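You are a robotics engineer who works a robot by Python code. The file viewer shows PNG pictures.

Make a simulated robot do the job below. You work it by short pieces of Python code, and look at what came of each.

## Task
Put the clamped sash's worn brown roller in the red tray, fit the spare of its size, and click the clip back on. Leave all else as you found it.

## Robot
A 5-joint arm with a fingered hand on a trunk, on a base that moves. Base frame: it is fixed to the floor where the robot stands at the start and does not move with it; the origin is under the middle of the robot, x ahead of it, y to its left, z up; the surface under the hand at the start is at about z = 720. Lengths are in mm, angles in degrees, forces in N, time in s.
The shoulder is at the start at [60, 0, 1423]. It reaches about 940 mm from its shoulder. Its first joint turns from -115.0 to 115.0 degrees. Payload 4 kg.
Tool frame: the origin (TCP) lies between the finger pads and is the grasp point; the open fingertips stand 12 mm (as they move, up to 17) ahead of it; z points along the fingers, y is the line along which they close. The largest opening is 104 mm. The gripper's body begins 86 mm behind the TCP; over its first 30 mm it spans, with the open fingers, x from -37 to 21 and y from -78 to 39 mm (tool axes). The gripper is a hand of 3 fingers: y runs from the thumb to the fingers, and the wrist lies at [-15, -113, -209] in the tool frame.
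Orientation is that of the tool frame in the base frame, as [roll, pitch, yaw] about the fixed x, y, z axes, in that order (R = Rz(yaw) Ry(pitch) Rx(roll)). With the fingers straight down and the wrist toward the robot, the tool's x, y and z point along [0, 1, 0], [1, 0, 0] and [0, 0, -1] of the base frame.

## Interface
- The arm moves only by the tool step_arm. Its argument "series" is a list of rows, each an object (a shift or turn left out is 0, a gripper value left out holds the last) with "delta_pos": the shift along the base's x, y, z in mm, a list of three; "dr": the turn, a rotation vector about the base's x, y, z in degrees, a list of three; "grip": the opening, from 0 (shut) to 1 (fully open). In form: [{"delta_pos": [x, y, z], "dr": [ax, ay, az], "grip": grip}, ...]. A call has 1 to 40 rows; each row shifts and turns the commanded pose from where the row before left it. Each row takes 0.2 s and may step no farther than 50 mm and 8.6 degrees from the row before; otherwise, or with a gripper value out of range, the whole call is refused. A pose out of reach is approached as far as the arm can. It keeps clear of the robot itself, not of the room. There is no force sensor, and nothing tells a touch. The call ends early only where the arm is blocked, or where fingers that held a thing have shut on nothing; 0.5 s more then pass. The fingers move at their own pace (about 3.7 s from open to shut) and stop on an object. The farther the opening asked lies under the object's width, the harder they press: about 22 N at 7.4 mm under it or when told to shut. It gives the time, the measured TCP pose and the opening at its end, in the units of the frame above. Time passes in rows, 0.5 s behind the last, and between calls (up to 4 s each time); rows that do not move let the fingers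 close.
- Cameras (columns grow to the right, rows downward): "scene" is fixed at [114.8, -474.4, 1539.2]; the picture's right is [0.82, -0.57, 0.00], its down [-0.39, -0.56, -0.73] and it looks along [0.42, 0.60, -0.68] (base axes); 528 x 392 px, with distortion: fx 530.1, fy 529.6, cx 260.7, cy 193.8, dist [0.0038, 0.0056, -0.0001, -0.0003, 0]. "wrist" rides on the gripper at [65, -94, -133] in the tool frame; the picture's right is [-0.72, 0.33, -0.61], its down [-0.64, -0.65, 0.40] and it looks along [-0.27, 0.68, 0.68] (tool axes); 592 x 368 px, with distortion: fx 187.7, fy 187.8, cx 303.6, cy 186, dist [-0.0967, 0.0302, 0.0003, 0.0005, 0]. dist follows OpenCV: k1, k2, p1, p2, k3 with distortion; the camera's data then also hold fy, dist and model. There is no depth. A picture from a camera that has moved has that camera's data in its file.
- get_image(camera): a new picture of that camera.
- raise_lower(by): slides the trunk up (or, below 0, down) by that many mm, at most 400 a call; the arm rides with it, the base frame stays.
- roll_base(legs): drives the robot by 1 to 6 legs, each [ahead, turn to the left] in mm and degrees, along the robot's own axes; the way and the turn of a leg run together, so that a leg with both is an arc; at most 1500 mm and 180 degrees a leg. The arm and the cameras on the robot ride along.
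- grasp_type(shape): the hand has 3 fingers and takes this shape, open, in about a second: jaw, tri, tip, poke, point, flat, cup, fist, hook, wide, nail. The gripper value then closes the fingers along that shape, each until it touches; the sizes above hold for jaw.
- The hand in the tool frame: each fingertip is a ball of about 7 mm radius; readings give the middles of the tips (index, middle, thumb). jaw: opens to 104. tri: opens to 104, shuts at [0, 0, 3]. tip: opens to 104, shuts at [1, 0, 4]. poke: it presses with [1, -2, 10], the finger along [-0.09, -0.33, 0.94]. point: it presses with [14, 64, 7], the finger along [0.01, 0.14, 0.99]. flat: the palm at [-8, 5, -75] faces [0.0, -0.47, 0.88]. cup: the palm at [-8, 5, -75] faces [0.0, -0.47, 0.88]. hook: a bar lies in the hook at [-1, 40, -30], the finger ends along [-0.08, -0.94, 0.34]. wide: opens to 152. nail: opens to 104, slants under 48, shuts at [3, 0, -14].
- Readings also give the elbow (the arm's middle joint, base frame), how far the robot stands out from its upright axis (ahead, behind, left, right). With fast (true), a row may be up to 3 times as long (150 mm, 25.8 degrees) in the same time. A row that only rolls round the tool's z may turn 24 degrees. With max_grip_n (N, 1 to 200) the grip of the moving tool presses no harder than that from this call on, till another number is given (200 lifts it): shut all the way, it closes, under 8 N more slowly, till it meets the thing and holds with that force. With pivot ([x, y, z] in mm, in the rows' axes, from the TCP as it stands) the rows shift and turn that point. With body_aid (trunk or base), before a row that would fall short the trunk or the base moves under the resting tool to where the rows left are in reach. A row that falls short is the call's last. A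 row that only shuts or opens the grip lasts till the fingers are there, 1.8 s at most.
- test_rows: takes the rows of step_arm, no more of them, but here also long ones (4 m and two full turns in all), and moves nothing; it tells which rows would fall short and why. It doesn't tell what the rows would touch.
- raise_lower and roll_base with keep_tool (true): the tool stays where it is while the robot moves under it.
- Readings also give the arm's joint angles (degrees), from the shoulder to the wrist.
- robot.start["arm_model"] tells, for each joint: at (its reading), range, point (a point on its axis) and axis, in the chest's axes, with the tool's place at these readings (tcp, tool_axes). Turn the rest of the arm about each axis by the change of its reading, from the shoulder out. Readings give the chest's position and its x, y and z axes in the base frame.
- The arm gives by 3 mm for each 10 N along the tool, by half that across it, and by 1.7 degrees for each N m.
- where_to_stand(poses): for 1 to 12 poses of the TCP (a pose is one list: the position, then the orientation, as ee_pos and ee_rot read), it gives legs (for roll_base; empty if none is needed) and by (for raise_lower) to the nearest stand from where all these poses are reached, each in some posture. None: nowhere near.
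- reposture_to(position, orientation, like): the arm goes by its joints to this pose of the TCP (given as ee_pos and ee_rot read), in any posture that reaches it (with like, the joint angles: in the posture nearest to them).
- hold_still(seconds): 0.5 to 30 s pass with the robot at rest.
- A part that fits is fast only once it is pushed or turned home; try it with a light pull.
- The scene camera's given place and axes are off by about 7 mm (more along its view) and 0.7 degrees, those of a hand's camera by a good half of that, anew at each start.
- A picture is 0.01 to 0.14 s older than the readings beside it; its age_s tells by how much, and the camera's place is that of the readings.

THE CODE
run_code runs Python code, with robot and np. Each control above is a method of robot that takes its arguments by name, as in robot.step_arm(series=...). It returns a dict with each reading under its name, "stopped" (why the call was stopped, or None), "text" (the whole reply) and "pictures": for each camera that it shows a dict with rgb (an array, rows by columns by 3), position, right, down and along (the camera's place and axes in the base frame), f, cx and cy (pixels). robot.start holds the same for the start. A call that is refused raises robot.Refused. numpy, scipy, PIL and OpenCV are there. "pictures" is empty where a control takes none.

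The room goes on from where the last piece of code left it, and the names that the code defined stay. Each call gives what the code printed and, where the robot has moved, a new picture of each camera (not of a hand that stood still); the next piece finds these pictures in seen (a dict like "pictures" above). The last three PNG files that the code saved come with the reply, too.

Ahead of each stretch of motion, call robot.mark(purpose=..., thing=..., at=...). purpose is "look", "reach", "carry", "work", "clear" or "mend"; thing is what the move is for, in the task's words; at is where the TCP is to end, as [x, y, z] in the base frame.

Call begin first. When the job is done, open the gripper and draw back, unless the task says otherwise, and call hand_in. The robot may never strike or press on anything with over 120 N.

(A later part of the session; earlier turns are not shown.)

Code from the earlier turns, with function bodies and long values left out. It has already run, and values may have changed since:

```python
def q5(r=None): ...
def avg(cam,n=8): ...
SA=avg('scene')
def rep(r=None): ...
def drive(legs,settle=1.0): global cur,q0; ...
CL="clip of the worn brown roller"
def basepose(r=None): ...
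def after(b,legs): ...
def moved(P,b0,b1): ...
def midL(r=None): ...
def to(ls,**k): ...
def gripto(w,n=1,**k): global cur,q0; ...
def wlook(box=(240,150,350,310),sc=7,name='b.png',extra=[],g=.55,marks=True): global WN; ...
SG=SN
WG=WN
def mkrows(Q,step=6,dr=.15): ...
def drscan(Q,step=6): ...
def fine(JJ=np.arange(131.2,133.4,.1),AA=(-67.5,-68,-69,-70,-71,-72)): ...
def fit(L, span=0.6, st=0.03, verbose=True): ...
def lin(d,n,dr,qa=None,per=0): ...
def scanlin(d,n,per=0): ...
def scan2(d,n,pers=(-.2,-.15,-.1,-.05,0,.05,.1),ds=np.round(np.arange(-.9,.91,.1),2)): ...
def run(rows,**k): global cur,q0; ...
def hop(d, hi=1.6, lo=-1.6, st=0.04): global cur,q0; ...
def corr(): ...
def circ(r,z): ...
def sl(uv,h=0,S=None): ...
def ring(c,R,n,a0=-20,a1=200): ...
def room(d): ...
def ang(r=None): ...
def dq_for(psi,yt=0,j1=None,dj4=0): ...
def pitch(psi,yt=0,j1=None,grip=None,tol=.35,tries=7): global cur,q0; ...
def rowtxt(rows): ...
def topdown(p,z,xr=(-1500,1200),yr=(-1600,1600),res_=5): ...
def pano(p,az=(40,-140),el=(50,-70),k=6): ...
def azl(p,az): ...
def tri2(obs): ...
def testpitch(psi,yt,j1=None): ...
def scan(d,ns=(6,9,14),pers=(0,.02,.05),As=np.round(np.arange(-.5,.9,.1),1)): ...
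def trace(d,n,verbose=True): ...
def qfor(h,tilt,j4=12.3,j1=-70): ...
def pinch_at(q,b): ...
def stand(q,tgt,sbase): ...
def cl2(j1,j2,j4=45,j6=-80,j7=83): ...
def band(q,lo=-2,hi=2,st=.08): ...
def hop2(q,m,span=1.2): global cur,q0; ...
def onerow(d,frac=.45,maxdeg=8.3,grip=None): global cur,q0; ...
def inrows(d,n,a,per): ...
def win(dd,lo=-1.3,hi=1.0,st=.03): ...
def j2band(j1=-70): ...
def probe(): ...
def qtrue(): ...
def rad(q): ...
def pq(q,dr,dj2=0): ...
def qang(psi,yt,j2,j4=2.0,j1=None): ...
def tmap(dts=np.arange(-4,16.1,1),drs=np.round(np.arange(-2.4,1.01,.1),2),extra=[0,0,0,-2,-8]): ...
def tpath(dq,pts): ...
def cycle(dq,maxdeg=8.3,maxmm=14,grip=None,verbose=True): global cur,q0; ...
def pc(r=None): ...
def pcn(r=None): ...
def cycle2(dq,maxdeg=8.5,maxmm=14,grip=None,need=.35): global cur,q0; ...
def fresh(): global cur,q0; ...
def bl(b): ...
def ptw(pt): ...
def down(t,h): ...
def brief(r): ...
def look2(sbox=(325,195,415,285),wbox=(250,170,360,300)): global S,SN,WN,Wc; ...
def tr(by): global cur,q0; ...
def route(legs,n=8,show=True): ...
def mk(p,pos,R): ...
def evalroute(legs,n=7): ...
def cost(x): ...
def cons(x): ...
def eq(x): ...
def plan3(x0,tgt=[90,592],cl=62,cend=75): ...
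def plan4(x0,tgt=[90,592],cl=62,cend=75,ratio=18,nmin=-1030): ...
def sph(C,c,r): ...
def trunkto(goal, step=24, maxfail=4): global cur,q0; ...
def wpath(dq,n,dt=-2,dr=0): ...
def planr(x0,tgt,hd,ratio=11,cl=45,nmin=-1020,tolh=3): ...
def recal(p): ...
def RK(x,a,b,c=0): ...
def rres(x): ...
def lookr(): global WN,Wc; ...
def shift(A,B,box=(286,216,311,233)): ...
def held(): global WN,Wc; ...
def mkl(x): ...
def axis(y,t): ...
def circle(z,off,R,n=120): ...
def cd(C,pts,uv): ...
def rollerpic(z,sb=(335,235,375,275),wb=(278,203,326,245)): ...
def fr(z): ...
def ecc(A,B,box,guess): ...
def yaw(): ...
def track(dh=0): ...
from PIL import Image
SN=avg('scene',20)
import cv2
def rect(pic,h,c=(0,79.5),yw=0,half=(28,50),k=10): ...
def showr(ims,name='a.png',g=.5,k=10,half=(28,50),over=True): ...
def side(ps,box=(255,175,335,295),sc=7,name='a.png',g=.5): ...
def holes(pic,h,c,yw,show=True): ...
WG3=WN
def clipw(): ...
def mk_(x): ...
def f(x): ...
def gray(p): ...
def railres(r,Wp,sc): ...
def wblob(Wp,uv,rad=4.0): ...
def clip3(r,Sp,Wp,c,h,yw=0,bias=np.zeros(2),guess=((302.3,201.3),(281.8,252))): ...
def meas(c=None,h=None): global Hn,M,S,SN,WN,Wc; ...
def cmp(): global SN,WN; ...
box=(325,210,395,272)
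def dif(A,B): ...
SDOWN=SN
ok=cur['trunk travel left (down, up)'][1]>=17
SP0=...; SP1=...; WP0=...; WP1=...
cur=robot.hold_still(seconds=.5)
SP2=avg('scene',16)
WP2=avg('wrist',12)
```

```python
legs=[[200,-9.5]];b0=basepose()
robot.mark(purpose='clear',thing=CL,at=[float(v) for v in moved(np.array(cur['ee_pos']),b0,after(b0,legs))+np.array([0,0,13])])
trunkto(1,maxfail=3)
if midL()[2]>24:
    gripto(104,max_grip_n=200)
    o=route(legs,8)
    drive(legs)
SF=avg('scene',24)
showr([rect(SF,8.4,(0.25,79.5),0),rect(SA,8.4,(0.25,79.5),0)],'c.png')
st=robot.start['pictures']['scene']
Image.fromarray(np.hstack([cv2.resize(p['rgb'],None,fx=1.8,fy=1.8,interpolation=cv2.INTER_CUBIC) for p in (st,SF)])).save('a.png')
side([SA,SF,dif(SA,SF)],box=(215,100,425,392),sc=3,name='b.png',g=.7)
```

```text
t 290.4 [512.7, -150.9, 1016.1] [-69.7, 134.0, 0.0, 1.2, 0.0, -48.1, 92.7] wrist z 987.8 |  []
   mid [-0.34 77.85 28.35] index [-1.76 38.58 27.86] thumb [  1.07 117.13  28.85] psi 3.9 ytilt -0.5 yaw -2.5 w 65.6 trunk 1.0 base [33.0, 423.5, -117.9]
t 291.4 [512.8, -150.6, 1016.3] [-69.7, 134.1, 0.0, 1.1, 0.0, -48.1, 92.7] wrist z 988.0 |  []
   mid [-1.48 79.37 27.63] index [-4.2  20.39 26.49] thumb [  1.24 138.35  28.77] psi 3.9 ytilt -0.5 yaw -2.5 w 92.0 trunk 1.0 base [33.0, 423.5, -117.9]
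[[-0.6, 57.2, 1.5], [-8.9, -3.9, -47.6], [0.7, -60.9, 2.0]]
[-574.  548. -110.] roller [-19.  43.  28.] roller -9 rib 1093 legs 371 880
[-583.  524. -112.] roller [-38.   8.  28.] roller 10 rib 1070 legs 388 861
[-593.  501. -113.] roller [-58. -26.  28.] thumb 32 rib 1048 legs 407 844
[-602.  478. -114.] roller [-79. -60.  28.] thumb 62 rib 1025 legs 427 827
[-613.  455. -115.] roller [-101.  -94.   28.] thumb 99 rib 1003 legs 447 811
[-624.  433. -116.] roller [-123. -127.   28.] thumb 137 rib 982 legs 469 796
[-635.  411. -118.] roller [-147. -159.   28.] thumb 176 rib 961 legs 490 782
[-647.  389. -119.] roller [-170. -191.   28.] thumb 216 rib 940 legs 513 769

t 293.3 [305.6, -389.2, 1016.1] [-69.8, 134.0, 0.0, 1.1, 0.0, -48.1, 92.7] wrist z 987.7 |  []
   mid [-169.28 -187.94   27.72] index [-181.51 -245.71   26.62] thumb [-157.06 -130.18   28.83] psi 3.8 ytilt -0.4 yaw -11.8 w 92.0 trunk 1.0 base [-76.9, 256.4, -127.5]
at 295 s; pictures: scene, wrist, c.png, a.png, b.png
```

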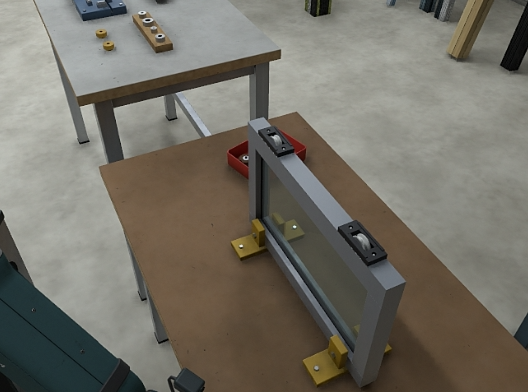

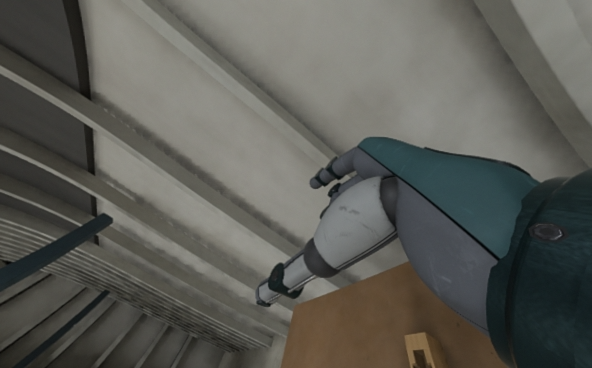

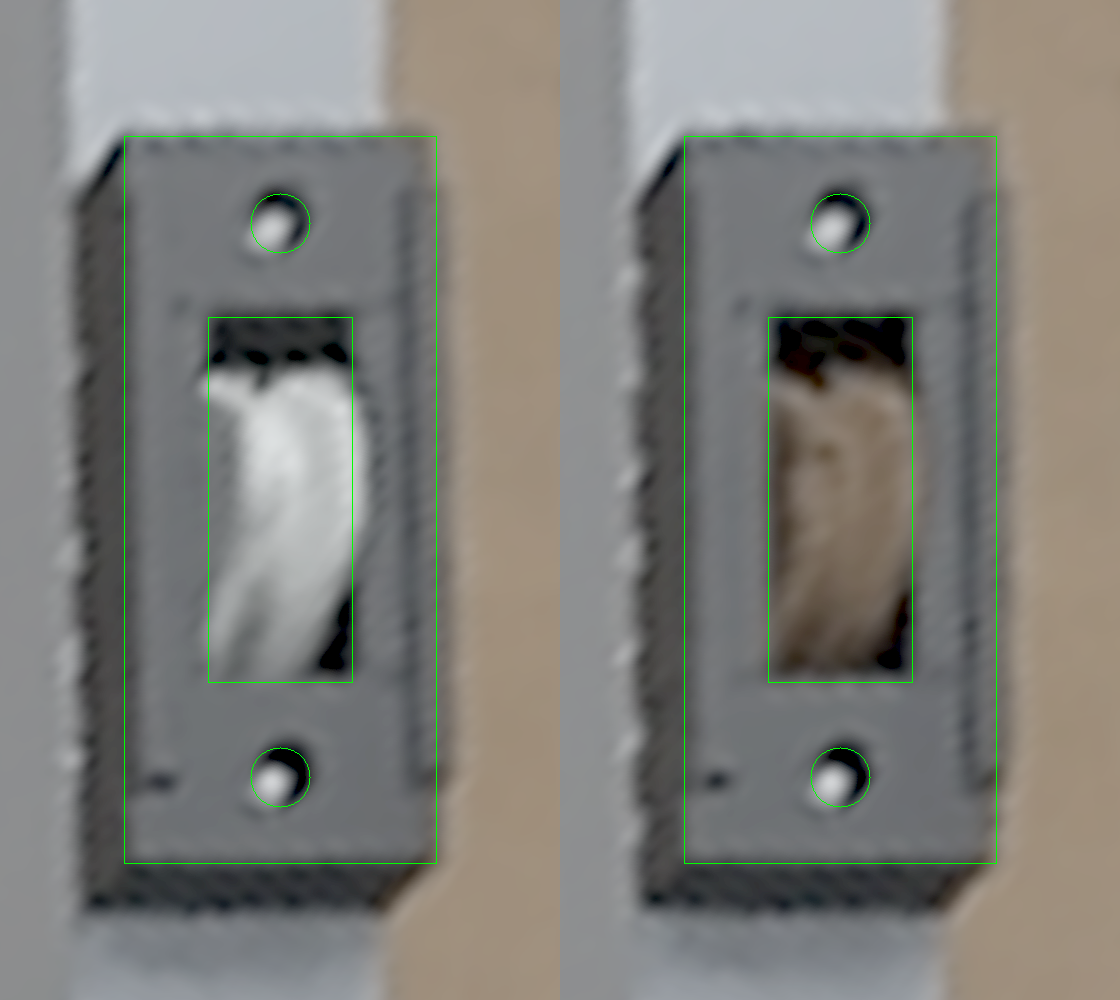

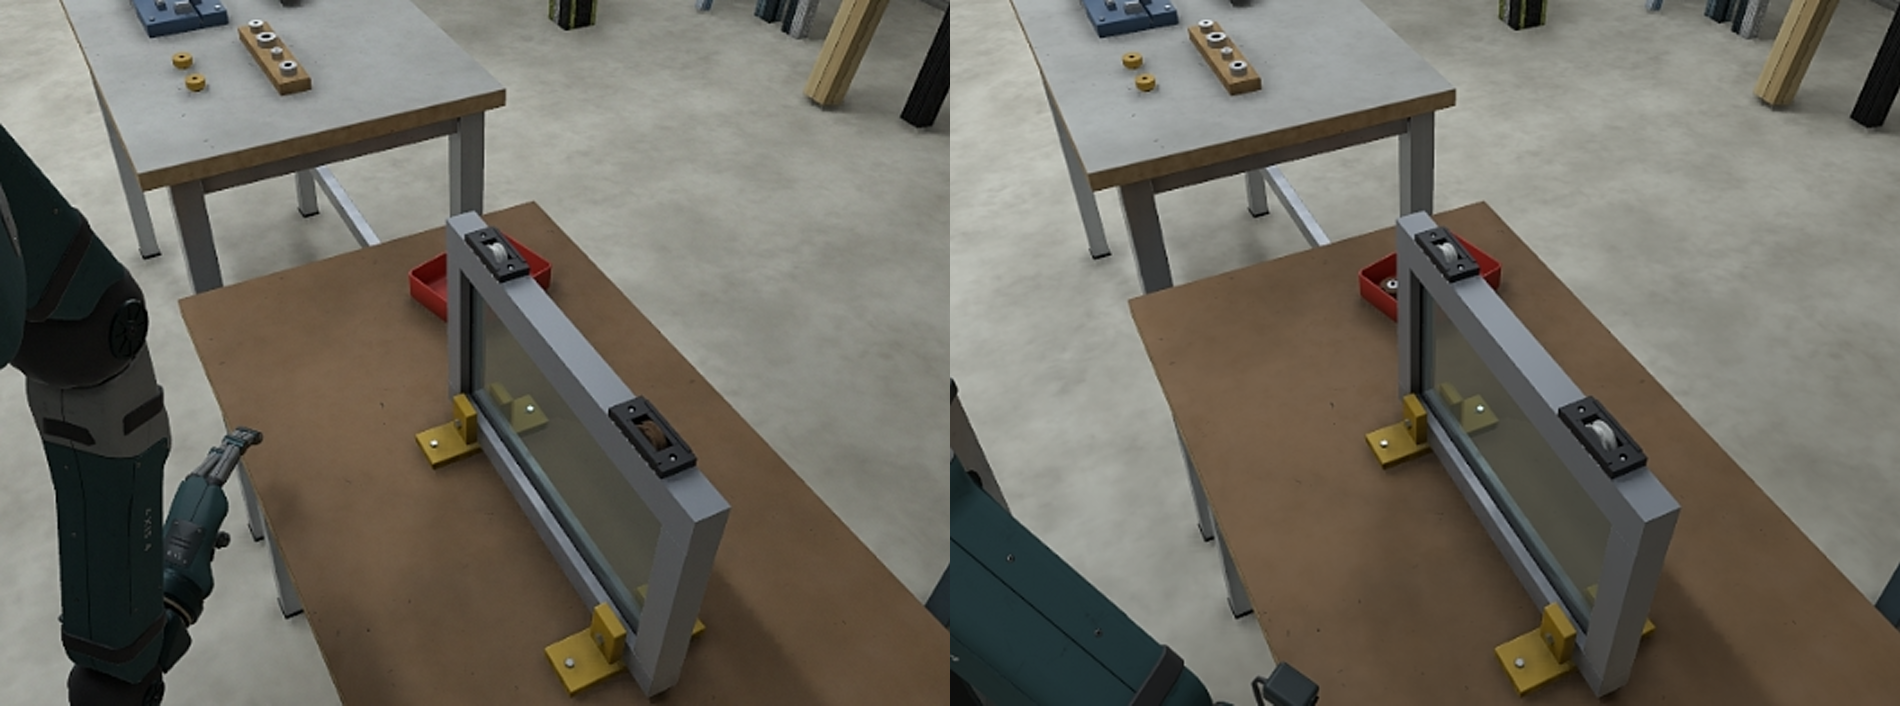

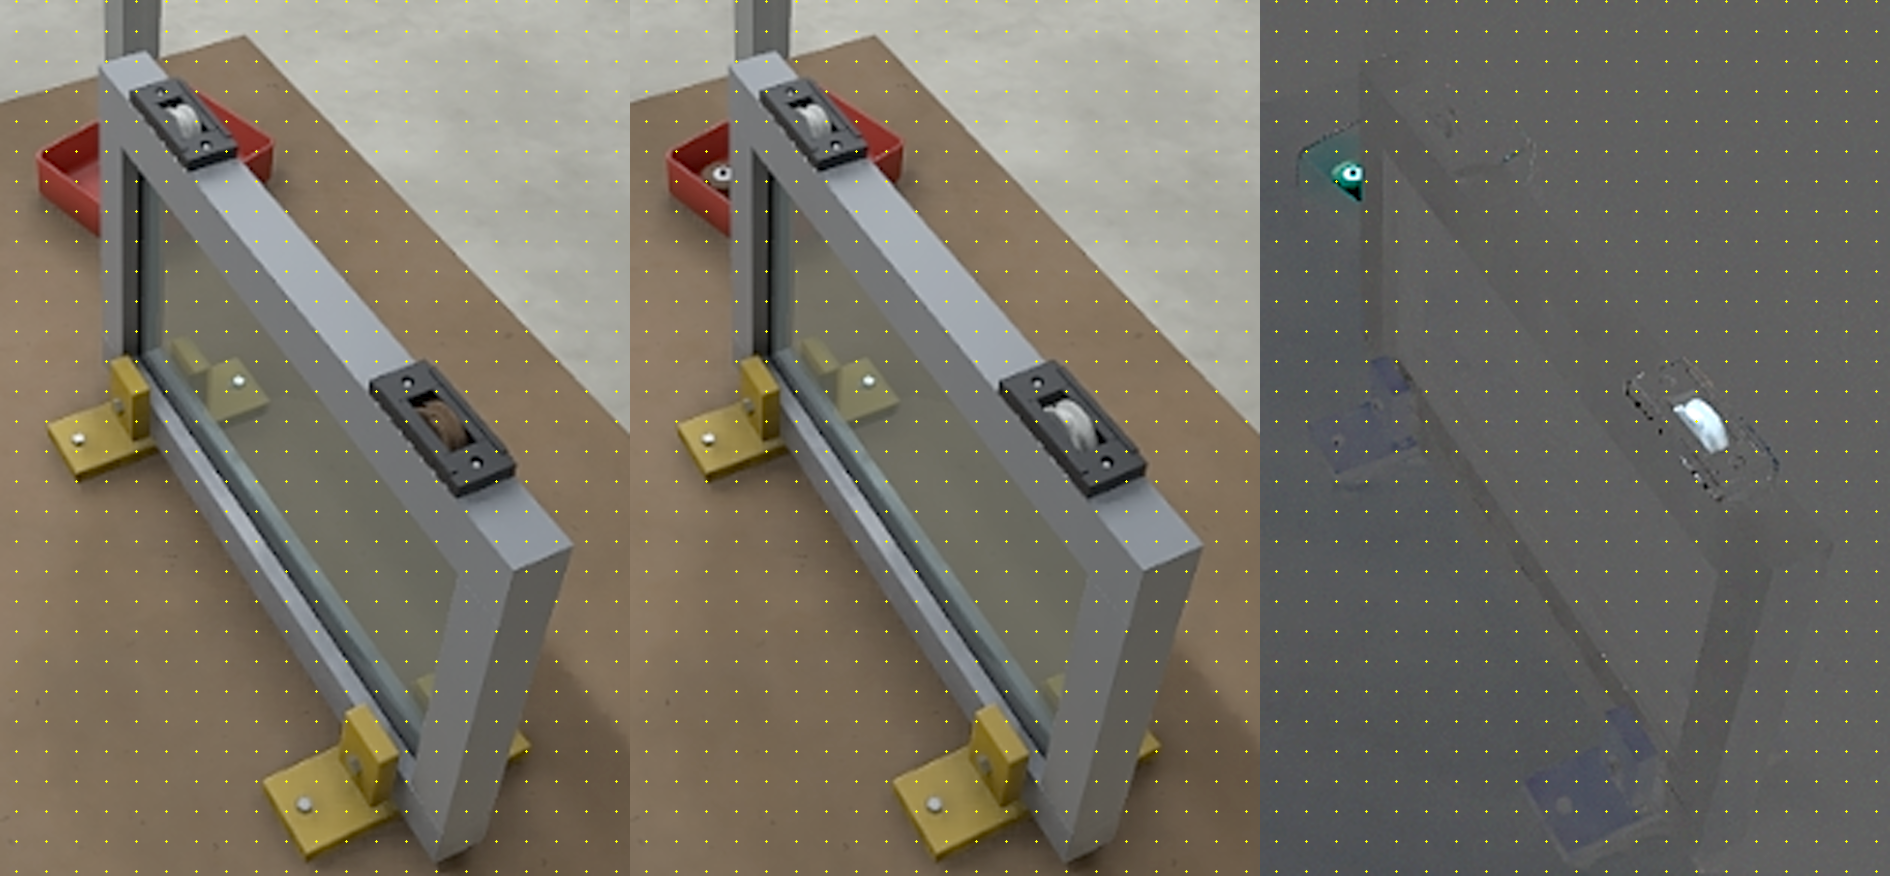

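Request:
hand_in()

```text
Handed in.
```

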